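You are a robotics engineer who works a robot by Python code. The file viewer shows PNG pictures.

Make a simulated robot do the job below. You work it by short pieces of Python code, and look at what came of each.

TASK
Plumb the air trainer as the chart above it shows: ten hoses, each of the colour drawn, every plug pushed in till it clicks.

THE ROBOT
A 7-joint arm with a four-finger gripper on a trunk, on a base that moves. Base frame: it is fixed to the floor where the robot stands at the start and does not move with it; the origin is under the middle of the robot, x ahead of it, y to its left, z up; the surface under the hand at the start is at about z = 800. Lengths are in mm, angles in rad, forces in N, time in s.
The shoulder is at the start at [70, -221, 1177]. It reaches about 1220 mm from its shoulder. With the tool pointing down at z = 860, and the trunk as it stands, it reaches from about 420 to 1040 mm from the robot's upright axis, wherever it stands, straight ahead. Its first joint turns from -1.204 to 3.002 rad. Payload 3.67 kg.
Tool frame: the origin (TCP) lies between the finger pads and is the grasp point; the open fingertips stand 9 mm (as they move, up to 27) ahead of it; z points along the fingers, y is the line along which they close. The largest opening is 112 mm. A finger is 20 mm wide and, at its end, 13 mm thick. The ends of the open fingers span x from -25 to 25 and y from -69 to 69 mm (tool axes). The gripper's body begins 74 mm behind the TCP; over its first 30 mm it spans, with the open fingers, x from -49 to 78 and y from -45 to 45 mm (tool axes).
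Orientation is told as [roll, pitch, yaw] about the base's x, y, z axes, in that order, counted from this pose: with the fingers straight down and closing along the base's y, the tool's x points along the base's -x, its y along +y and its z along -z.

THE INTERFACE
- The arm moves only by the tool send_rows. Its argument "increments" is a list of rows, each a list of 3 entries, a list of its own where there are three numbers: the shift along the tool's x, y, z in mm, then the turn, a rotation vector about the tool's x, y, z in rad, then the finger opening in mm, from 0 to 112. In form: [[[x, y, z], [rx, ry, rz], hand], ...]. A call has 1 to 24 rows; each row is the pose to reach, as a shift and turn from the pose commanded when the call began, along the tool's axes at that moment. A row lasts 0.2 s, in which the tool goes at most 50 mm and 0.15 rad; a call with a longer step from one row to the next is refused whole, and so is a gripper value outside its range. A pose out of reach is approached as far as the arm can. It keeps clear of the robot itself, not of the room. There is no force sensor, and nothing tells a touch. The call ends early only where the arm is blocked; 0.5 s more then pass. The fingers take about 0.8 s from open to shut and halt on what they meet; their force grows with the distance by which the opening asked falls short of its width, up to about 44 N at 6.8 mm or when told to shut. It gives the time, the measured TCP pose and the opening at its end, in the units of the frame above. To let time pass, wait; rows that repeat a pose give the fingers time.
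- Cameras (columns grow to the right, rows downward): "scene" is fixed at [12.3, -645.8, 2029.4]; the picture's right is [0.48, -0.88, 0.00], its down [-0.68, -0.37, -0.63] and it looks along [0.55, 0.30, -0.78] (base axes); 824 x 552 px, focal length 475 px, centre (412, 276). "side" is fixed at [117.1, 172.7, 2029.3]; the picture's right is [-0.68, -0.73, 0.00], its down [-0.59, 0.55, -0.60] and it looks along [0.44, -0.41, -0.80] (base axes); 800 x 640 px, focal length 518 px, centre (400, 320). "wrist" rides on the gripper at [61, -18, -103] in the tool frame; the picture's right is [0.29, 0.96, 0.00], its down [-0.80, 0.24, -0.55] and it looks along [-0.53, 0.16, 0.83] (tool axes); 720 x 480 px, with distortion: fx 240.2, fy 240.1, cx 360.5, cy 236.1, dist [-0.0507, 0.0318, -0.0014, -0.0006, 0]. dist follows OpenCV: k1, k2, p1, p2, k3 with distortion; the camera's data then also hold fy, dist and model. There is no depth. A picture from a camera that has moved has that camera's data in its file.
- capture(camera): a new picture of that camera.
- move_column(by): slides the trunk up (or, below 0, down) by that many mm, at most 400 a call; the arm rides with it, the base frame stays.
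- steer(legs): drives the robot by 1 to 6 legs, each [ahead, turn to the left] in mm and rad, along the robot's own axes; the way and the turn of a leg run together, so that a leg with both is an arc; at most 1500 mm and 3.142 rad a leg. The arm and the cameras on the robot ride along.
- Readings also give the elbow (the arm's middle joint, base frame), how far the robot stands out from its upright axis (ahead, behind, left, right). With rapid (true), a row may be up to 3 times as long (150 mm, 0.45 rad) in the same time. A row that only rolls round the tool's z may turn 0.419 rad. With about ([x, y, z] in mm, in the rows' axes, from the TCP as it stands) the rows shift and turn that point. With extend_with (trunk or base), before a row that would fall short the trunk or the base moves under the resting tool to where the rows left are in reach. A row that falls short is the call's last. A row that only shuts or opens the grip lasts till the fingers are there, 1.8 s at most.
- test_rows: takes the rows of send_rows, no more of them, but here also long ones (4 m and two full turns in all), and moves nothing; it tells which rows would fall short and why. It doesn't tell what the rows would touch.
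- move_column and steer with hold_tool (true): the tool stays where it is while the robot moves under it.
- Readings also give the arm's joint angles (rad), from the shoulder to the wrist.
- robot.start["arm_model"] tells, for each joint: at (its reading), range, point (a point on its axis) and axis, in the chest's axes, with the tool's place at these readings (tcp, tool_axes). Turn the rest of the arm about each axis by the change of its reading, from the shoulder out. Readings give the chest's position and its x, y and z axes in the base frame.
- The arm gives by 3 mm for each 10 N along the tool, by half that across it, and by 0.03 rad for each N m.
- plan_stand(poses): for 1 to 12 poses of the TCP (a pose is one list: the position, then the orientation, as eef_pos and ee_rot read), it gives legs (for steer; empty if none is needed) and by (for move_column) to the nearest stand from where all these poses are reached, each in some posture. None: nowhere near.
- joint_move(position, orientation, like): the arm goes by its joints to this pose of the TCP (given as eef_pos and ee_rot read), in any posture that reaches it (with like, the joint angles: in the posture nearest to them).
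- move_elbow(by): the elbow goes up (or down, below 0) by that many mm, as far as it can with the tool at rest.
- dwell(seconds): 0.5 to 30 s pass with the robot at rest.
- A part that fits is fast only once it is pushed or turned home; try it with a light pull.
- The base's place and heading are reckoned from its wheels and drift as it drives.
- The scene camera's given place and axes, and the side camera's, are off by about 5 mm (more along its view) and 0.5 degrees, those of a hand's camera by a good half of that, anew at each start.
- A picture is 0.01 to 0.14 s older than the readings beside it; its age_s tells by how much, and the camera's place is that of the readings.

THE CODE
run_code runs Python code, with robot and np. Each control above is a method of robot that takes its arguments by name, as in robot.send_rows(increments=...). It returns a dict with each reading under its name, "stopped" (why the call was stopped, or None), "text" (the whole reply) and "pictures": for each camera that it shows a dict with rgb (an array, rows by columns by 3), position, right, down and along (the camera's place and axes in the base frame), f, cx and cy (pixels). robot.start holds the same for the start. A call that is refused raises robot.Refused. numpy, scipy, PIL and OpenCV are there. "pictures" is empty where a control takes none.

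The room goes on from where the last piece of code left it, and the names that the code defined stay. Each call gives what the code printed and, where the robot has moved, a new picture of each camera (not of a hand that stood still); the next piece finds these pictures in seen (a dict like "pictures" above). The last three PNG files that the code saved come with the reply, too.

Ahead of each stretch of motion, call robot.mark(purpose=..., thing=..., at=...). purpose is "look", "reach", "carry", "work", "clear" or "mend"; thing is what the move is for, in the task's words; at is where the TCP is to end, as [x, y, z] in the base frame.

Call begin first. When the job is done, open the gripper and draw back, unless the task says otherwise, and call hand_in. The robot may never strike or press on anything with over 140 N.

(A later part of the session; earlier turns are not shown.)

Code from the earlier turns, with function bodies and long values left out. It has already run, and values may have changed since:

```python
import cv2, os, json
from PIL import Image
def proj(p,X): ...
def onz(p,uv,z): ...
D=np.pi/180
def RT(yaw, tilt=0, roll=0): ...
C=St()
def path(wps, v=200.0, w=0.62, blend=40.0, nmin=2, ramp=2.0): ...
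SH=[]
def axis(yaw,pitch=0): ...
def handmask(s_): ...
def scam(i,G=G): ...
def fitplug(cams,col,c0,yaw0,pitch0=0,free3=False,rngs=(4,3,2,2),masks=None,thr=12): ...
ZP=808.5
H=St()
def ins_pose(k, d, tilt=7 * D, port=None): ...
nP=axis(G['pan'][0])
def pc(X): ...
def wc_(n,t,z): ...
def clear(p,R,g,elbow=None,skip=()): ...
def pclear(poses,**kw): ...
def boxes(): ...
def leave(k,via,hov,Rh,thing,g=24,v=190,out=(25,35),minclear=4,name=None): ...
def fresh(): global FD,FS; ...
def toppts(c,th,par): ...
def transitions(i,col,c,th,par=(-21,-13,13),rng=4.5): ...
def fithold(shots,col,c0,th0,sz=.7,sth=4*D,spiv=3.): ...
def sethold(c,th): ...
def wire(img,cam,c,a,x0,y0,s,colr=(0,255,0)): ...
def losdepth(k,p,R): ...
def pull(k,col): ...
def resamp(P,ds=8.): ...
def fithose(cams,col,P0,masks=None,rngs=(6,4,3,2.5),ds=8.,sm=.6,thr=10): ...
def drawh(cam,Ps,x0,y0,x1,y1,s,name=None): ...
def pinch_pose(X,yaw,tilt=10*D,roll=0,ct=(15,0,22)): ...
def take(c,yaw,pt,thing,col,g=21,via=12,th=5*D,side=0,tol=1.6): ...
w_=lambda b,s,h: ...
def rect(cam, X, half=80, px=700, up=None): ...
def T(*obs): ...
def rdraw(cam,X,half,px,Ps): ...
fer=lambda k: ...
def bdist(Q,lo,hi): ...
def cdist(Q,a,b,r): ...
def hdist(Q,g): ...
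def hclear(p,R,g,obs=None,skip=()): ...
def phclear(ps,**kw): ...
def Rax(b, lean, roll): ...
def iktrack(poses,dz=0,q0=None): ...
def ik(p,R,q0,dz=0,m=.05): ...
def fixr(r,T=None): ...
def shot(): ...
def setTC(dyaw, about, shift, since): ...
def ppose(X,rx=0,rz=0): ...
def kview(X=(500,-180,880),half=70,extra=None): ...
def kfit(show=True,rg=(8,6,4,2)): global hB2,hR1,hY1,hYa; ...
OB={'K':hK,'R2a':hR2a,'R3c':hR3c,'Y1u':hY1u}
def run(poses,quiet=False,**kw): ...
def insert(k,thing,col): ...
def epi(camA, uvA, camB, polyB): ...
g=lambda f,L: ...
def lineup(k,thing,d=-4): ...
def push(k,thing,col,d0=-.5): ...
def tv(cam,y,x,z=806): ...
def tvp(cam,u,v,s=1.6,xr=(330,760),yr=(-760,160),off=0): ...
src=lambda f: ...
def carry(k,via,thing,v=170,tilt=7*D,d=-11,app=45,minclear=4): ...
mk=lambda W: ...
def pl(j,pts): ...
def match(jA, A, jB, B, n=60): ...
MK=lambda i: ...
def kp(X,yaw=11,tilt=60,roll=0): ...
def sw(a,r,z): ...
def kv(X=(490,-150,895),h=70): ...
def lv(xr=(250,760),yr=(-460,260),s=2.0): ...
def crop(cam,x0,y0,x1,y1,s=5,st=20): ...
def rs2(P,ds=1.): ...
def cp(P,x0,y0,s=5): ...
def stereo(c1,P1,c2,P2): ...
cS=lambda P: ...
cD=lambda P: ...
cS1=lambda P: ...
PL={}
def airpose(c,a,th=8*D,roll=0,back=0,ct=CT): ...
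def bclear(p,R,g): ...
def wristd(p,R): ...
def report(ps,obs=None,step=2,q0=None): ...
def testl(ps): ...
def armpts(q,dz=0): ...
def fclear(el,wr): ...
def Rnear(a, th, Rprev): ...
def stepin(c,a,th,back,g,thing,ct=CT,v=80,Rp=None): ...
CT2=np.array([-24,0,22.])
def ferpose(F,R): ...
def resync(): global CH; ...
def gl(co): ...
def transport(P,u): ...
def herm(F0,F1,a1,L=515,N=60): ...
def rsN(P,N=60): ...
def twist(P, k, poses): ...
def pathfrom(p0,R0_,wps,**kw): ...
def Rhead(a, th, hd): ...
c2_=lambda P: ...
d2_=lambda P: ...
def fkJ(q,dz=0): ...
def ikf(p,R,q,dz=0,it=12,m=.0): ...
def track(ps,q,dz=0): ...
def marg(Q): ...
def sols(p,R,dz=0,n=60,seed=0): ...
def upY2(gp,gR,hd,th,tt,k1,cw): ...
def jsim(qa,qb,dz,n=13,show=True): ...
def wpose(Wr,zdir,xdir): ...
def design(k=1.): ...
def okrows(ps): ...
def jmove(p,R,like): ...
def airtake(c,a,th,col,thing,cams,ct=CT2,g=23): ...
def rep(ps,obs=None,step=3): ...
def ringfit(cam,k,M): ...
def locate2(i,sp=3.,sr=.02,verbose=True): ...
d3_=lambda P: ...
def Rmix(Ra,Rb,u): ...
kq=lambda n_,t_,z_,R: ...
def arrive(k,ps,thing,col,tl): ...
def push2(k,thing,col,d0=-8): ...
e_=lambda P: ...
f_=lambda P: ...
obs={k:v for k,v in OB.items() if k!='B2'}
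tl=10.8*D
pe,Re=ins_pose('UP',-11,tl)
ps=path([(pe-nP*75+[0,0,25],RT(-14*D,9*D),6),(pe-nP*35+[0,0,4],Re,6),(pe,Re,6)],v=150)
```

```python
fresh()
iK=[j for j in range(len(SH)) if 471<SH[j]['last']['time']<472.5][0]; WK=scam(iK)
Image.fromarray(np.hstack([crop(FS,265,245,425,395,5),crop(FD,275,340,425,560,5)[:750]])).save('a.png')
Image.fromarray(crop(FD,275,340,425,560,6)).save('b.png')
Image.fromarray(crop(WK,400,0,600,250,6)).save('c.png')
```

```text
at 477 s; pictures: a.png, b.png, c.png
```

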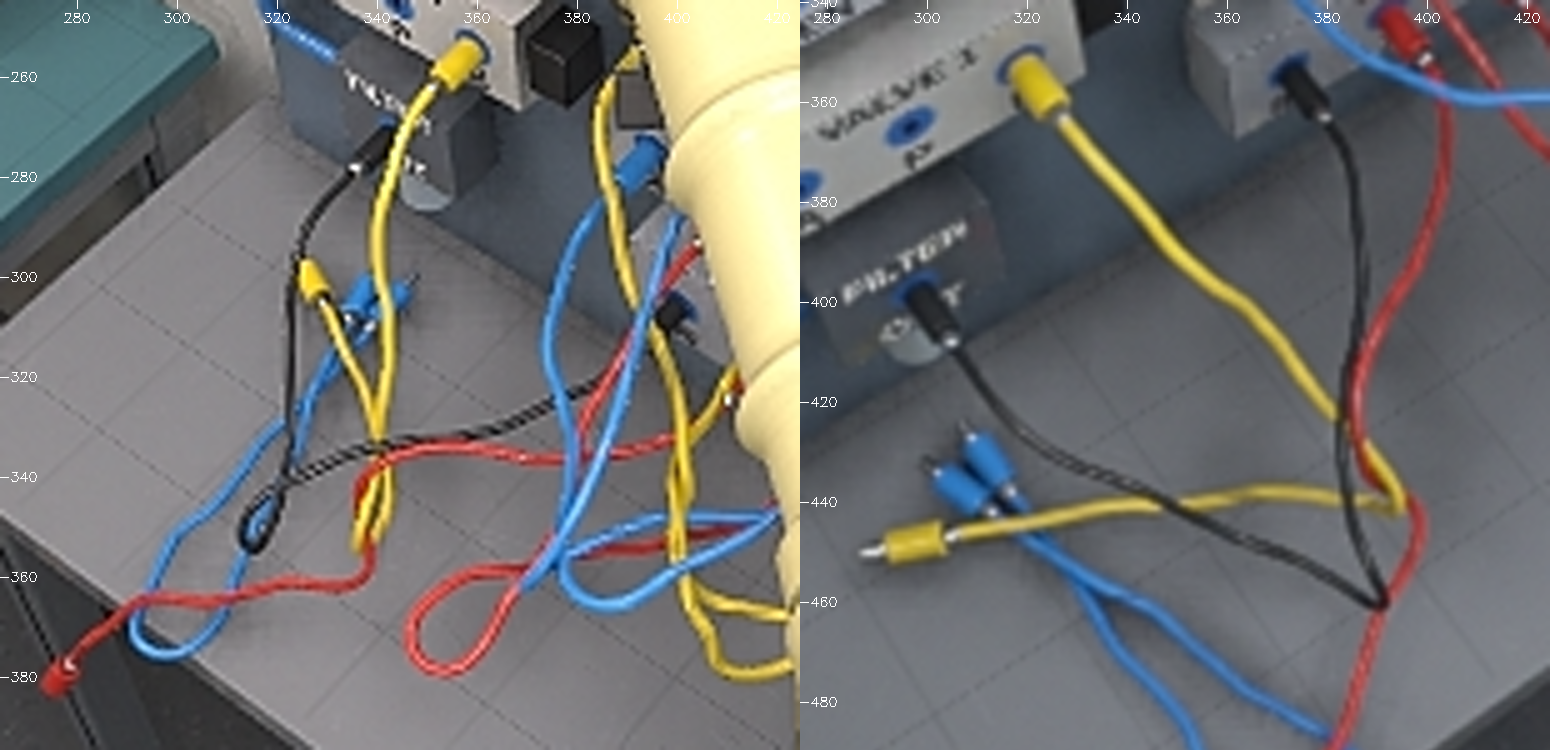

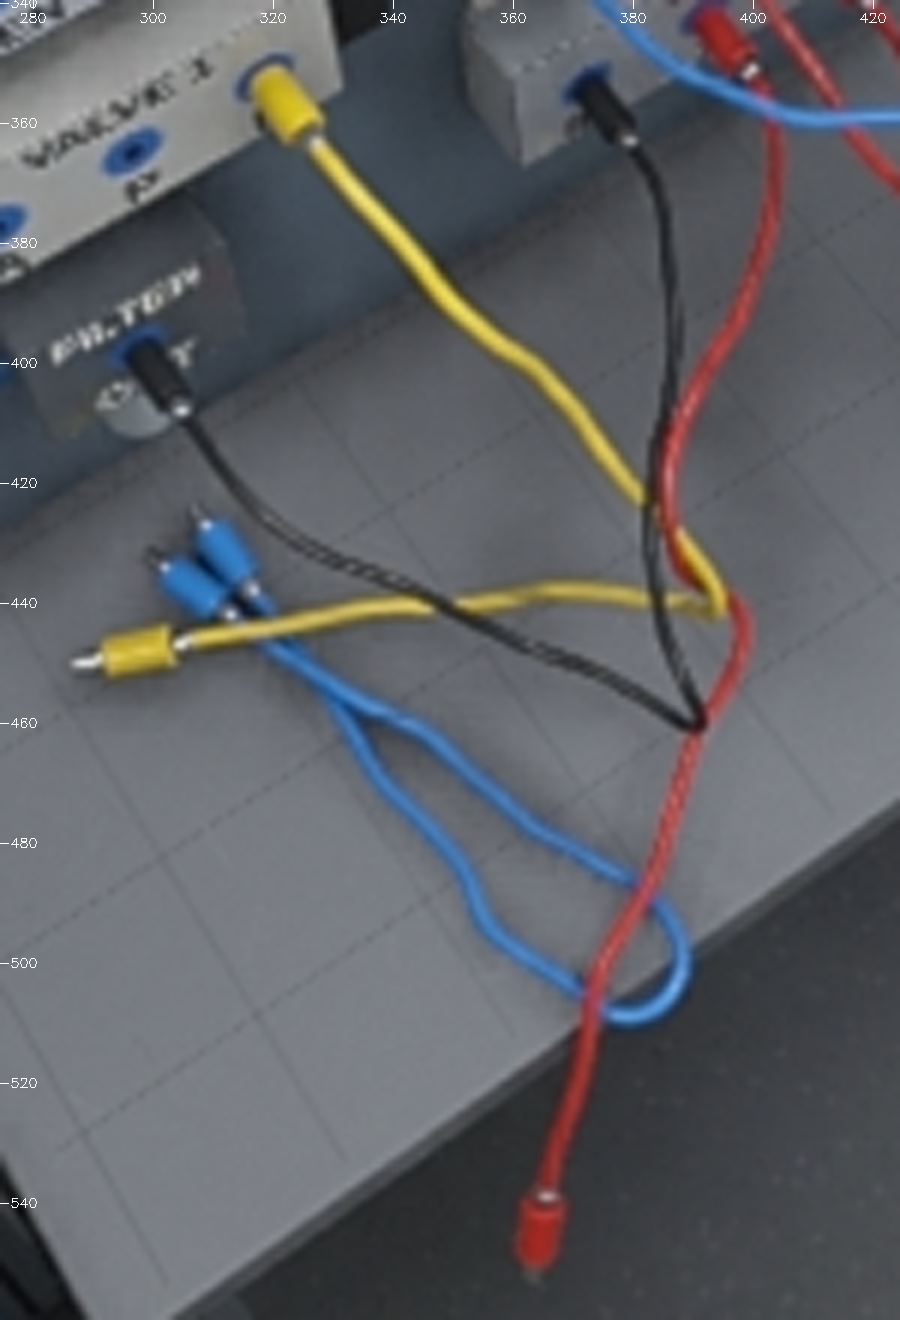

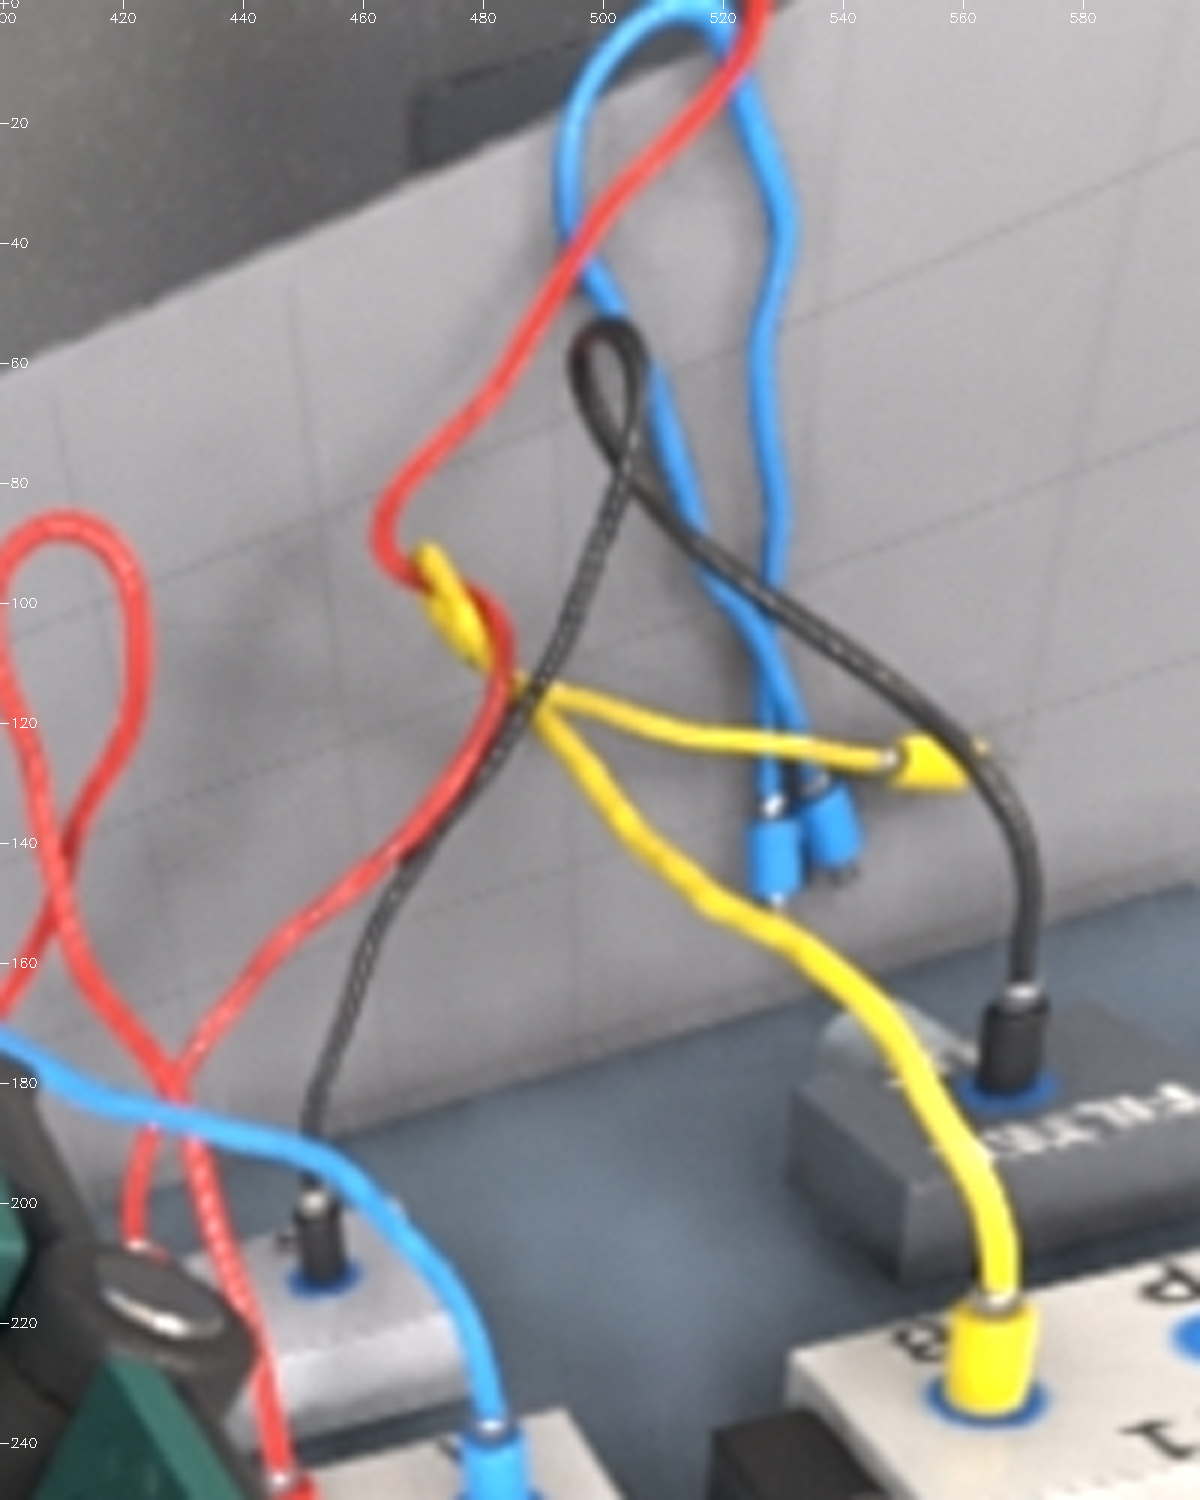

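```python
gD=lambda P: cp(P,275,340,6); gW=lambda P: cp(P,400,0,6); gS=lambda P: cp(P,265,245,5); hmK=handmask(SH[iK])
Y1=stereo(FD,gD([(315,145),(380,215),(450,300),(520,355),(600,455),(650,505),(690,555),(720,600),(690,603),(570,590),(440,605),(330,620),(185,642)]),WK,gW([(995,1300),(985,1200),(920,1075),(850,980),(710,900),(630,825),(545,720),(480,640),(440,570),(425,555),(440,600),(480,650),(540,695),(690,738),(890,760)]))
Y1=fithose([FS,FD,WK],'Y',Y1,masks=[None,None,hmK],rngs=(5,3,2.5),sm=1.2)
R1=stereo(FD,gD([(752,72),(778,140),(765,240),(720,340),(675,420),(668,500),(685,570),(730,600),(745,640),(710,715),(680,800),(650,885),(605,965),(585,1070),(548,1195)]),FS,np.r_[[proj(FS,fer('M1'))],gS([(680,440),(600,458),(520,455),(440,447),(380,465),(358,500),(368,540),(368,575),(345,587),(280,585),(225,600),(150,598),(110,630),(70,665)])])
R1=fithose([FS,FD,WK],'R',R1,masks=[None,None,hmK],rngs=(5,3,2.5),sm=1.2)
K=fithose([FS,FD,WK],'K',OB['K'],masks=[None,None,hmK],rngs=(6,4,3))
B1px=gD([(252,592),(290,655),(340,712),(385,790),(455,860),(490,930),(580,995),(630,1018),(675,995),(682,950),(650,900),(600,868),(530,830),(420,732),(345,700),(280,660),(230,615)])
B1=np.array([onz(FD,u,z) for u,z in zip(B1px,[808,806]+[804]*12+[808,810,809])])
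B1=fithose([FS,FD,WK],'B',B1,masks=[None,None,hmK],rngs=(4,3,2.5))
OB.update(Y1=Y1,R1=R1,K=K,B1=B1)
for nm in ('Y1','R1','K','B1'): print(nm,np.round(pc(OB[nm][::3])).astype(int).tolist())
def plot3(names,cen,s=2.2,size=760):
    col=dict(Y=(230,200,20),R=(220,40,40),K=(30,30,30),B=(40,130,240)); ims=[]
    for f in (lambda q:(-q[1],-q[0],q[2]),lambda q:(-q[1],-q[2],-q[0]),lambda q:(q[0],-q[2],-q[1])):
        im=np.full((size,size*2//3+100,3),225,np.uint8); S=[]; c0=np.array(f(np.array(cen,float)))
        for nm in names:
            P=np.array([f(q) for q in pc(resamp(OB[nm],2.))])-c0
            S+=[((P[i,2]+P[i+1,2])/2,P[i,:2],P[i+1,:2],col[nm[0]]) for i in range(len(P)-1)]
        for d,a_,b_,c_ in sorted(S,key=lambda x:x[0]):
            o=np.array([im.shape[1]/2,size/2]); A=tuple((a_*s+o).astype(int)); B=tuple((b_*s+o).astype(int)); cv2.line(im,A,B,c_,int(6*s),cv2.LINE_AA)
        ims.append(im); ims.append(np.zeros((size,3,3),np.uint8))
    Image.fromarray(np.hstack(ims)).save('a.png')
plot3(['Y1','R1','K','B1'],(-160,160,900),s=1.9)
```

```text
hose Y N 65 seen [53, 64, 62] len 512
hose R N 66 seen [66, 64, 50] len 525
hose K N 65 seen [57, 63, 61] len 491
hose B N 66 seen [58, 61, 53] len 514
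Y1 [[-35, 177, 1074], [-57, 172, 1068], [-77, 167, 1056], [-95, 162, 1040], [-109, 155, 1023], [-119, 144, 1004], [-128, 136, 984], [-139, 131, 964], [-153, 126, 945], [-166, 120, 926], [-183, 114, 908], [-195, 112, 888], [-183, 120, 871], [-164, 130, 857], [-147, 141, 845], [-131, 157, 836], [-119, 175, 827], [-105, 194, 823], [-91, 214, 822], [-81, 235, 818], [-69, 255, 814], [-57, 276, 811]]
R1 [[-36, -16, 956], [-58, -13, 944], [-78, 0, 941], [-96, 16, 939], [-110, 35, 937], [-124, 55, 937], [-135, 76, 940], [-148, 96, 938], [-164, 113, 930], [-182, 119, 915], [-192, 111, 893], [-201, 105, 871], [-214, 118, 859], [-223, 140, 853], [-234, 158, 843], [-247, 175, 832], [-258, 195, 825], [-266, 216, 817], [-277, 231, 802], [-287, 243, 783], [-294, 256, 764], [-299, 266, 743]]
K [[-34, 43, 942], [-57, 44, 944], [-79, 54, 941], [-99, 66, 937], [-119, 79, 934], [-137, 95, 935], [-154, 112, 935], [-172, 127, 934], [-194, 139, 933], [-215, 148, 932], [-232, 151, 928], [-237, 152, 919], [-225, 159, 909], [-203, 166, 899], [-180, 177, 894], [-161, 192, 901], [-144, 206, 914], [-128, 219, 923], [-110, 233, 930], [-89, 244, 936], [-67, 249, 944], [-44, 247, 948]]
B1 [[-50, 247, 803], [-74, 248, 805], [-97, 246, 806], [-121, 245, 804], [-145, 246, 802], [-169, 243, 801], [-193, 239, 801], [-216, 242, 802], [-239, 238, 802], [-262, 229, 801], [-282, 218, 801], [-286, 199, 801], [-270, 185, 801], [-246, 186, 802], [-223, 196, 803], [-202, 206, 803], [-179, 213, 804], [-155, 219, 805], [-133, 227, 807], [-113, 240, 808], [-91, 247, 808], [-69, 256, 808]]
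at 477 s; pictures: a.png
```

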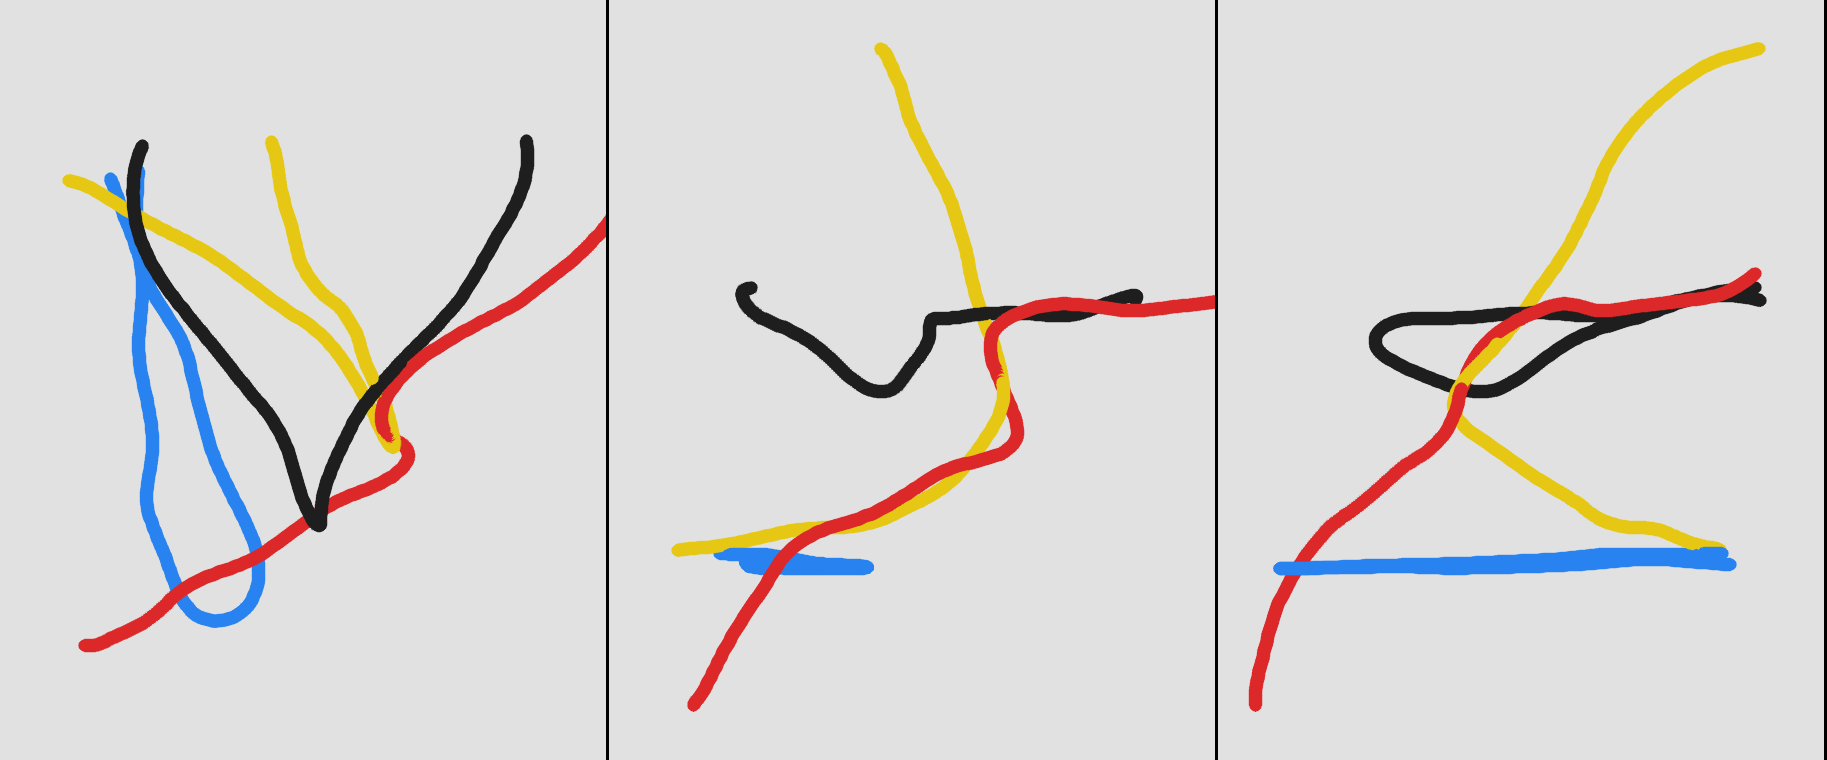

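```python
P=OB['Y1']; a=P[-1]-P[-4]; a/=np.linalg.norm(a)
WU=scam(len(SH)-1)
PL['Y1']=fitplug([FD,FS,WU],'Y',P[-1]+a*15,np.arctan2(a[1],a[0]),-5*D,free3=True,rngs=(4,3,2)); cY,yY,pY=PL['Y1']; aY=axis(yY,pY); print(pc(cY))
def plugline(c,a): return c+np.outer(np.linspace(-21,28,8),a)
cb1=fitplug([FD,WU,WK],'B',wc_(-33,247,ZP),-7*D,0,rngs=(5,3,2)); cb2=fitplug([FD,WU,WK],'B',wc_(-36,268,ZP),15*D,0,rngs=(5,3,2)); print(pc(cb1[0]),pc(cb2[0]))
OB['B1p']=np.r_[plugline(cb1[0],axis(cb1[1])),plugline(cb2[0],axis(cb2[1]))]
print([b for b in boxes() if b[0] in('filter','bowl','pipeh','pipev')])
obs={k:v for k,v in OB.items() if k!='Y1'}; res=[]
for nm,X,b,ct in [('plug',cY,aY,CT2),('plugmid',cY,aY,np.array([-15,0,22.])),('plugrear',cY,aY,np.array([15,0,22.]))]:
  for flip in (0,1):
    for lean in range(-60,21,10):
      for roll in range(-30,31,10):
        R=Rax(b*(1-2*flip),lean*D*(1-2*flip),roll*D); p=X-R@ct; bc=bclear(p,R,21)[0]
        if bc<-1: continue
        cl=clear(p,R,21,elbow=[250,-350,1350]); hc=hclear(p,R,21,obs={k:v for k,v in obs.items() if k not in('B1','B1p')}); hb=hclear(p,R,21,obs={k:obs[k] for k in('B1','B1p')})
        res.append((min(cl[0],hc[0]),nm,flip,lean,roll,bc,cl,hc,hb,np.round(R[:,2],2).tolist()))
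for r in sorted(res,reverse=True)[:25]: print(r)
```

```text
plug [668.36  14.14 809.56] yaw 59.7 pitch -31.9 n [26, 26, 26] rms 0.56
[[-45.04 301.07 809.56]]
plug [676.8  -40.26 808.51] yaw -1.8 pitch 0.0 n [26, 25, 25] rms 0.58
plug [673.18 -19.62 808.5 ] yaw 2.7 pitch -0.0 n [26, 24, 25] rms 0.68
[[-29.57 248.24 808.51]] [[-35.85 268.23 808.5 ]]
[('filter', (0, 40), (214, 286), (np.float64(913.3325468454666), np.float64(983.3325468454666))), ('bowl', (2, 40), (232, 270), (np.float64(860.3325468454666), np.float64(948.3325468454666))), ('pipeh', (17, 40), (286, 376), (np.float64(940.3325468454666), np.float64(956.3325468454666))), ('pipev', (17, 40), (360, 376), (np.float64(948.3325468454666), 1600))]
(34.6, 'plug', 0, -30, -20, -0.8, (34.6, 'body', 'panel'), (90.1, 'tip', 'K'), (19.0, 'tip', 'B1p'), [-0.18, -0.89, -0.43])
(28.6, 'plug', 0, -40, -20, -0.2, (28.6, 'body', 'panel'), (90.3, 'tip', 'K'), (19.1, 'tip', 'B1p'), [-0.24, -0.93, -0.27])
(15.3, 'plugrear', 1, 20, 10, -0.7, (19.8, 'body', 'filter'), (15.3, 'bulge', 'K'), (1.8, 'tip', 'B1p'), [0.04, -0.25, -0.97])
(14.2, 'plug', 0, -30, -10, 2.5, (14.2, 'body', 'panel'), (91.4, 'tip', 'K'), (15.7, 'tip', 'B1p'), [-0.31, -0.83, -0.46])
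(13.5, 'plug', 0, -20, -10, 2.0, (13.5, 'body', 'pipeh'), (82.7, 'cam', 'K'), (14.5, 'tip', 'B1p'), [-0.25, -0.76, -0.6])
(12.0, 'plug', 0, -10, -10, 1.6, (12.0, 'body', 'pipeh'), (57.8, 'cam', 'K'), (12.7, 'tip', 'B1p'), [-0.19, -0.66, -0.73])
(12.0, 'plug', 0, -40, -10, 3.0, (12.0, 'body', 'panel'), (92.2, 'tip', 'K'), (16.2, 'tip', 'B1p'), [-0.36, -0.88, -0.3])
(11.9, 'plug', 0, 0, -10, 1.4, (11.9, 'body', 'pipev'), (33.0, 'cam', 'K'), (9.7, 'tip', 'B1p'), [-0.11, -0.54, -0.84])
(9.6, 'plug', 0, 10, -10, 1.2, (9.6, 'cam', 'plugOUT'), (10.1, 'cam', 'K'), (6.2, 'tip', 'B1p'), [-0.04, -0.4, -0.92])
(-3.2, 'plug', 0, 20, -10, 1.2, (10.5, 'cam', 'plugOUT'), (-3.2, 'cam', 'K'), (1.8, 'tip', 'B1p'), [0.04, -0.25, -0.97])
(-4.6, 'plug', 0, -50, 0, 1.4, (-4.6, 'body', 'panel'), (94.1, 'tip', 'K'), (14.1, 'tip', 'B1p'), [-0.5, -0.85, -0.14])
(-5.7, 'plugrear', 1, -10, 0, -1.0, (-5.7, 'ball', 'panel'), (82.2, 'bulge', 'K'), (8.8, 'tip', 'B1p'), [-0.34, -0.58, -0.74])
(-5.7, 'plugmid', 0, -10, 0, -1.0, (-5.7, 'ball', 'panel'), (57.5, 'cam', 'K'), (8.8, 'tip', 'B1p'), [-0.34, -0.58, -0.74])
(-5.7, 'plug', 0, -30, 0, 5.9, (-5.7, 'cam', 'pipeh'), (92.4, 'tip', 'K'), (12.7, 'tip', 'B1p'), [-0.44, -0.76, -0.47])
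(-5.9, 'plug', 0, -20, 0, 5.4, (-5.9, 'body', 'pipeh'), (78.1, 'cam', 'K'), (11.3, 'tip', 'B1p'), [-0.4, -0.68, -0.62])
(-6.7, 'plugmid', 0, 20, -10, -0.7, (7.3, 'cam', 'plugOUT'), (-6.7, 'cam', 'K'), (1.8, 'tip', 'B1p'), [0.04, -0.25, -0.97])
(-9.1, 'plug', 0, -10, 0, 5.0, (-9.1, 'ball', 'panel'), (52.6, 'cam', 'K'), (8.8, 'tip', 'B1p'), [-0.34, -0.58, -0.74])
(-9.1, 'plug', 0, -40, 0, 6.4, (-9.1, 'cam', 'pipeh'), (92.3, 'tip', 'K'), (13.6, 'tip', 'B1p'), [-0.48, -0.82, -0.31])
(-15.7, 'plugrear', 1, 0, 0, 0.0, (-15.7, 'ball', 'pipev'), (58.1, 'bulge', 'K'), (5.9, 'tip', 'B1p'), [-0.27, -0.46, -0.85])
(-15.7, 'plugmid', 0, 0, 0, 0.0, (-15.7, 'ball', 'pipev'), (31.9, 'cam', 'K'), (5.9, 'tip', 'B1p'), [-0.27, -0.46, -0.85])
(-16.0, 'plugrear', 1, 20, 0, 2.8, (-16.0, 'ball', 'valve'), (10.6, 'bulge', 'K'), (-1.3, 'tip', 'B1p'), [-0.1, -0.18, -0.98])
(-16.0, 'plugmid', 0, 20, 0, 2.8, (-16.0, 'ball', 'valve'), (-10.4, 'cam', 'K'), (-1.3, 'tip', 'B1p'), [-0.1, -0.18, -0.98])
(-16.0, 'plug', 0, 20, 0, 4.6, (-16.0, 'ball', 'valve'), (-3.8, 'cam', 'K'), (-1.3, 'tip', 'B1p'), [-0.1, -0.18, -0.98])
(-16.5, 'plug', 0, 10, 0, 4.6, (-16.5, 'ball', 'pipev'), (3.4, 'cam', 'K'), (2.9, 'tip', 'B1p'), [-0.19, -0.32, -0.93])
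(-19.7, 'plugrear', 1, 10, 0, 1.3, (-19.7, 'ball', 'pipev'), (33.8, 'bulge', 'K'), (2.9, 'tip', 'B1p'), [-0.19, -0.32, -0.93])
at 477 s; pictures: none, as the robot has not moved
```

```python
PL['Y1']=fitplug([FD,FS,WU],'Y',np.r_[cY[:2],810],60*D,-6*D,rngs=(4,3,2)); cY,yY,pY=PL['Y1']; aY=axis(yY,pY)
P=OB['Y1']; res=[]; qs=np.array([1.35,.45,1.55,1.5,1.3,1.3,-2.])
opts=[('plug',cY,aY,CT2,21)]+[('h%d'%j,P[j],(P[j+2]-P[j-2])/np.linalg.norm(P[j+2]-P[j-2]),np.array([-15,0,23.]),15) for j in(-3,-8,-11,-14,-17)]
for nm,X,b,ct,g in opts:
  for flip in (0,1):
    for lean in range(-60,41,10):
      for roll in range(-60,61,10):
        R=Rax(b*(1-2*flip),lean*D*(1-2*flip),roll*D); p=X-R@ct; bc=bclear(p,R,g)[0]
        if bc<0: continue
        cl=clear(p,R,g,elbow=[250,-350,1350]); hc=hclear(p,R,g,obs={k:v for k,v in obs.items() if k not in('B1','B1p')}); hb=hclear(p,R,g,obs={k:obs[k] for k in('B1','B1p')})
        if min(cl[0],hc[0])<12 or hb[0]<0: continue
        best=(-1,None)
        for s7 in(-2.5,-.5,1.5):
            q,e=ikf(p,R,np.r_[qs[:6],s7],it=30,m=.1)
            if e<.5 and marg(q)>best[0]: best=(round(marg(q),2),np.round(q,2).tolist())
        if best[0]>0: res.append((min(cl[0],hc[0]),nm,np.round(pc(X)[0]).tolist(),flip,lean,roll,bc,cl,hc,hb[0],np.round(R[:,2],2).tolist(),best))
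for r in sorted(res,reverse=True)[:25]: print(r)
```

```text
plug [667.59  12.98 809.99] yaw 56.9 pitch -6.0 n [26, 26, 24] rms 0.69
(31.4, 'h-11', [-91.0, 214.0, 822.0], 0, -50, -40, 0.2, (54.0, 'body', 'filter'), (31.4, 'body', 'K'), 1.4, [-0.16, -0.89, -0.43], (np.float64(0.13), [1.37, -0.27, 0.43, 0.67, 1.82, 1.78, -2.85]))
(24.5, 'h-11', [-91.0, 214.0, 822.0], 0, -30, -50, -0.0, (70.1, 'body', 'plugOUT'), (24.5, 'prox', 'K'), 3.5, [0.19, -0.84, -0.51], (np.float64(0.23), [1.38, 0.0, 0.89, 1.13, 1.13, 1.77, -2.53]))
(22.9, 'h-14', [-105.0, 194.0, 823.0], 0, -40, -50, 0.2, (62.4, 'body', 'plugOUT'), (22.9, 'body', 'K'), 0.1, [-0.05, -0.9, -0.44], (np.float64(0.18), [1.38, -0.11, 0.73, 0.94, 1.45, 1.83, -2.53]))
(21.4, 'h-17', [-119.0, 175.0, 827.0], 0, -40, -50, 4.1, (76.4, 'body', 'plugOUT'), (21.4, 'prox', 'K'), 1.9, [-0.09, -0.95, -0.29], (np.float64(0.17), [1.41, -0.23, 0.45, 0.89, 1.69, 1.84, -2.67]))
(20.2, 'h-11', [-91.0, 214.0, 822.0], 0, -10, -60, 0.3, (80.9, 'tip', 'bowl'), (20.2, 'prox', 'K'), 2.3, [0.54, -0.69, -0.48], (np.float64(0.39), [1.46, 0.04, 0.74, 1.41, 0.88, 1.61, -2.28]))
(19.9, 'h-11', [-91.0, 214.0, 822.0], 0, -40, -40, 0.8, (54.9, 'body', 'plugOUT'), (19.9, 'body', 'K'), 3.6, [-0.03, -0.85, -0.53], (np.float64(0.2), [1.37, -0.06, 0.87, 0.93, 1.36, 1.81, -2.72]))
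(19.2, 'plug', [-46.0, 300.0, 810.0], 1, 10, 10, 1.1, (21.1, 'body', 'plugOUT'), (19.2, 'bulge', 'K'), 15.7, [0.18, -0.03, -0.98], (np.float64(0.64), [1.21, 0.24, 1.51, 1.15, 1.12, 1.22, -0.01]))
(17.4, 'h-11', [-91.0, 214.0, 822.0], 0, -20, -50, 0.8, (74.0, 'body', 'plugOUT'), (17.4, 'prox', 'K'), 4.0, [0.33, -0.75, -0.57], (np.float64(0.35), [1.43, 0.06, 0.88, 1.3, 1.04, 1.66, -2.46]))
(16.3, 'h-17', [-119.0, 175.0, 827.0], 0, -30, -60, 3.5, (93.3, 'body', 'plugOUT'), (16.3, 'prox', 'K'), 0.3, [0.14, -0.95, -0.27], (np.float64(0.21), [1.44, -0.18, 0.5, 1.09, 1.46, 1.79, -2.47]))
(16.1, 'h-14', [-105.0, 194.0, 823.0], 0, -50, -40, 1.1, (49.8, 'body', 'filter'), (16.1, 'body', 'K'), 0.4, [-0.26, -0.87, -0.43], (np.float64(0.18), [1.37, -0.23, 0.49, 0.69, 1.83, 1.83, -2.78]))
(15.6, 'h-14', [-105.0, 194.0, 823.0], 0, -30, -50, 0.8, (66.8, 'body', 'plugOUT'), (15.6, 'prox', 'K'), 0.8, [0.1, -0.85, -0.51], (np.float64(0.18), [1.37, 0.03, 0.92, 1.14, 1.18, 1.83, -2.48]))
at 477 s; pictures: none, as the robot has not moved
```

```python
res=[]; CT4=np.array([-25,0,23.])
for lean in (0,4,8,12):
  for roll in (4,8,12,15):
    R=Rax(-aY,-lean*D,roll*D); p=cY-R@CT4
    res.append((lean,roll,bclear(p,R,20)[0],clear(p,R,20,elbow=[350,-250,1300]),hclear(p,R,20,obs=obs),hclear(p,R,20,obs={'K':OB['K']})))
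for r in res: print(r)
```

```text
(0, 4, -0.6, (1.7, 'ball', 'valve'), (16.1, 'tip', 'B1p'), (36.6, 'bulge', 'K'))
(0, 8, -2.2, (10.2, 'body', 'pipeh'), (16.2, 'tip', 'B1p'), (39.5, 'bulge', 'K'))
(0, 12, -3.7, (18.8, 'body', 'pipeh'), (16.5, 'tip', 'B1p'), (42.5, 'bulge', 'K'))
(0, 15, -4.8, (25.4, 'body', 'pipeh'), (16.8, 'tip', 'B1p'), (45.4, 'bulge', 'K'))
(4, 4, 2.9, (-0.7, 'ball', 'valve'), (16.3, 'tip', 'B1p'), (27.7, 'bulge', 'K'))
(4, 8, 1.3, (14.5, 'body', 'pipeh'), (16.4, 'tip', 'B1p'), (30.8, 'bulge', 'K'))
(4, 12, -0.3, (23.3, 'body', 'pipeh'), (16.7, 'tip', 'B1p'), (34.6, 'bulge', 'K'))
(4, 15, -1.5, (30.1, 'body', 'pipeh'), (17.1, 'tip', 'B1p'), (37.3, 'bulge', 'K'))
(8, 4, 4.6, (2.3, 'ball', 'valve'), (16.5, 'tip', 'B1p'), (18.8, 'bulge', 'K'))
(8, 8, 3.1, (18.7, 'ball', 'valve'), (16.6, 'tip', 'B1p'), (22.2, 'bulge', 'K'))
(8, 12, 1.5, (27.5, 'body', 'filter'), (16.9, 'tip', 'B1p'), (26.2, 'bulge', 'K'))
(8, 15, 0.4, (31.8, 'body', 'plugOUT'), (17.3, 'tip', 'B1p'), (29.6, 'bulge', 'K'))
(12, 4, 4.6, (9.3, 'ball', 'valve'), (10.2, 'bulge', 'K'), (10.2, 'bulge', 'K'))
(12, 8, 3.1, (15.6, 'body', 'plugOUT'), (13.9, 'bulge', 'K'), (13.9, 'bulge', 'K'))
(12, 12, 1.5, (19.9, 'body', 'plugOUT'), (17.2, 'tip', 'B1p'), (18.0, 'bulge', 'K'))
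(12, 15, 0.4, (24.2, 'body', 'plugOUT'), (17.5, 'tip', 'B1p'), (21.5, 'bulge', 'K'))
at 477 s; pictures: none, as the robot has not moved
```

```python
OB['B2']=np.array([fer('3A'),wc_(-80,-172,1068),wc_(-150,-120,1060),wc_(-230,-70,1065),wc_(-265,-50,1100),wc_(-230,-55,1140),wc_(-150,-45,1175),wc_(-80,-35,1197),fer('UP')]); OB['B2']=resamp(OB['B2'],8.)
gR=Rax(-aY,-8*D,10*D); gp=cY-gR@CT4; hp=gp-gR[:,2]*52-nP*8
via=[(wc_(-150,40,1275),RT(-25*D,8*D)),(wc_(-215,250,1180),RT(-75*D,5*D)),(wc_(-165,350,975),gR)]
ps=path([(C.p-nP*25+[0,0,35],C.R,24)]+[(q,R,24) for q,R in via]+[(hp,gR,24)],v=200); Q=rep(ps[2:],OB); okrows(ps)
print(pclear(pathfrom(hp,gR,[(gp,gR,20)])),phclear(pathfrom(hp,gR,[(gp,gR,20)]),obs=obs))
```

```text
[ 530. -219. 1268.] [ 1.69  0.86  1.64  1.88  1.55  1.68 -1.65] 0.0 [ 226. -593. 1423.] (69.1, 'tip', 'Y3') (437.5, 'tip', 'bench')
[ 513. -128. 1230.] [ 1.65  0.72  1.61  1.89  1.55  1.69 -1.13] 0.0 [ 276. -538. 1413.] (124.1, 'tip', 'Y3') (400.3, 'tip', 'bench')
[ 497.  -38. 1190.] [ 1.61  0.56  1.59  1.85  1.55  1.67 -0.64] 0.0 [ 321. -470. 1396.] (150.1, 'tip', 'Y1') (360.9, 'tip', 'bench')
[ 513.   16. 1114.] [ 1.52  0.47  1.54  1.78  1.44  1.58 -0.25] 0.0 [ 343. -425. 1355.] (128.8, 'tip', 'Y1') (283.7, 'tip', 'bench')
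[ 541.   56. 1024.] [1.42 0.38 1.5  1.67 1.28 1.48 0.11] 0.0 [ 353. -382. 1303.] (101.3, 'tip', 'K') (193.7, 'tip', 'bench')
[595.  64. 942.] [1.34 0.31 1.47 1.48 1.18 1.38 0.22] 0.0 [ 354. -347. 1258.] (61.0, 'knuckle', 'K') (109.9, 'tip', 'bench')
[660.  40. 885.] [1.29 0.26 1.46 1.24 1.18 1.29 0.06] 0.0 [ 353. -322. 1232.] (38.2, 'body', 'K') (53.0, 'tip', 'bench')
rows 21 margin 0.32 max step 0.18 panel (30.9, 'body', 'plugOUT', 20) hose (38.2, 'body', 'K', 20) bench (53.0, 'tip', 'bench')
every row is in reach
(23.3, 'body', 'pipeh', 2) (16.8, 'tip', 'B1p', 2)
at 477 s; pictures: scene, wrist, side
```

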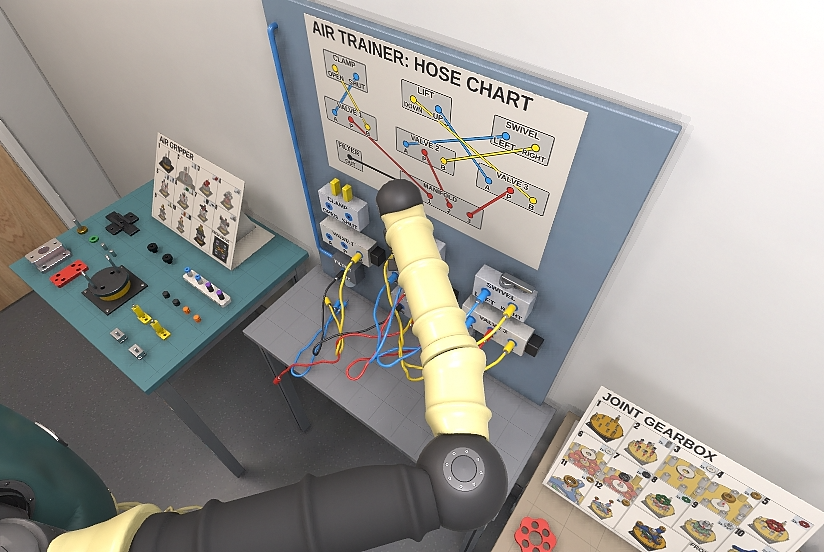

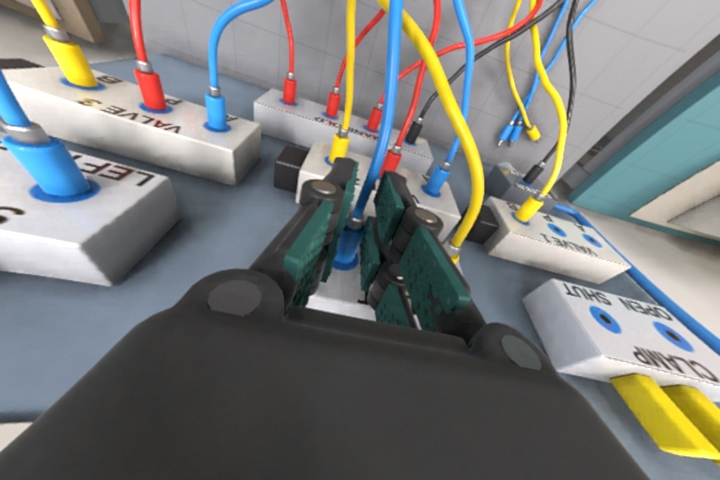

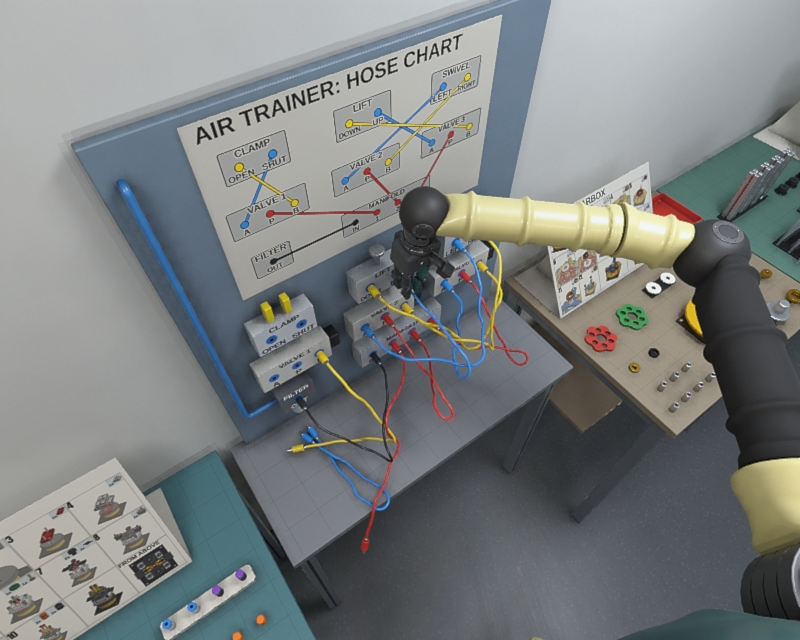

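```python
leave('UP',via[:1],via[1][0],via[1][1],'yellow hose plug',g=24)
fresh(); Image.fromarray(np.hstack([crop(FS,350,240,500,400,5),crop(FD,350,240,500,400,5)])).save('a.png')
```

```text
13 clearance (44.5, 'tip', 'plugDOWN', 0)
t 481.0 pos [ 491.85  -13.11 1182.3 ] err [-1.33  1.2   2.3 ] rot err deg [-0.08 -0.08  0.  ] gap 24.4 stopped None q [1.581, 0.518, 1.59, 1.836, 1.541, 1.667, -0.518] elbow [ 330. -450. 1394.]
at 481 s; pictures: scene, wrist, side, a.png
```

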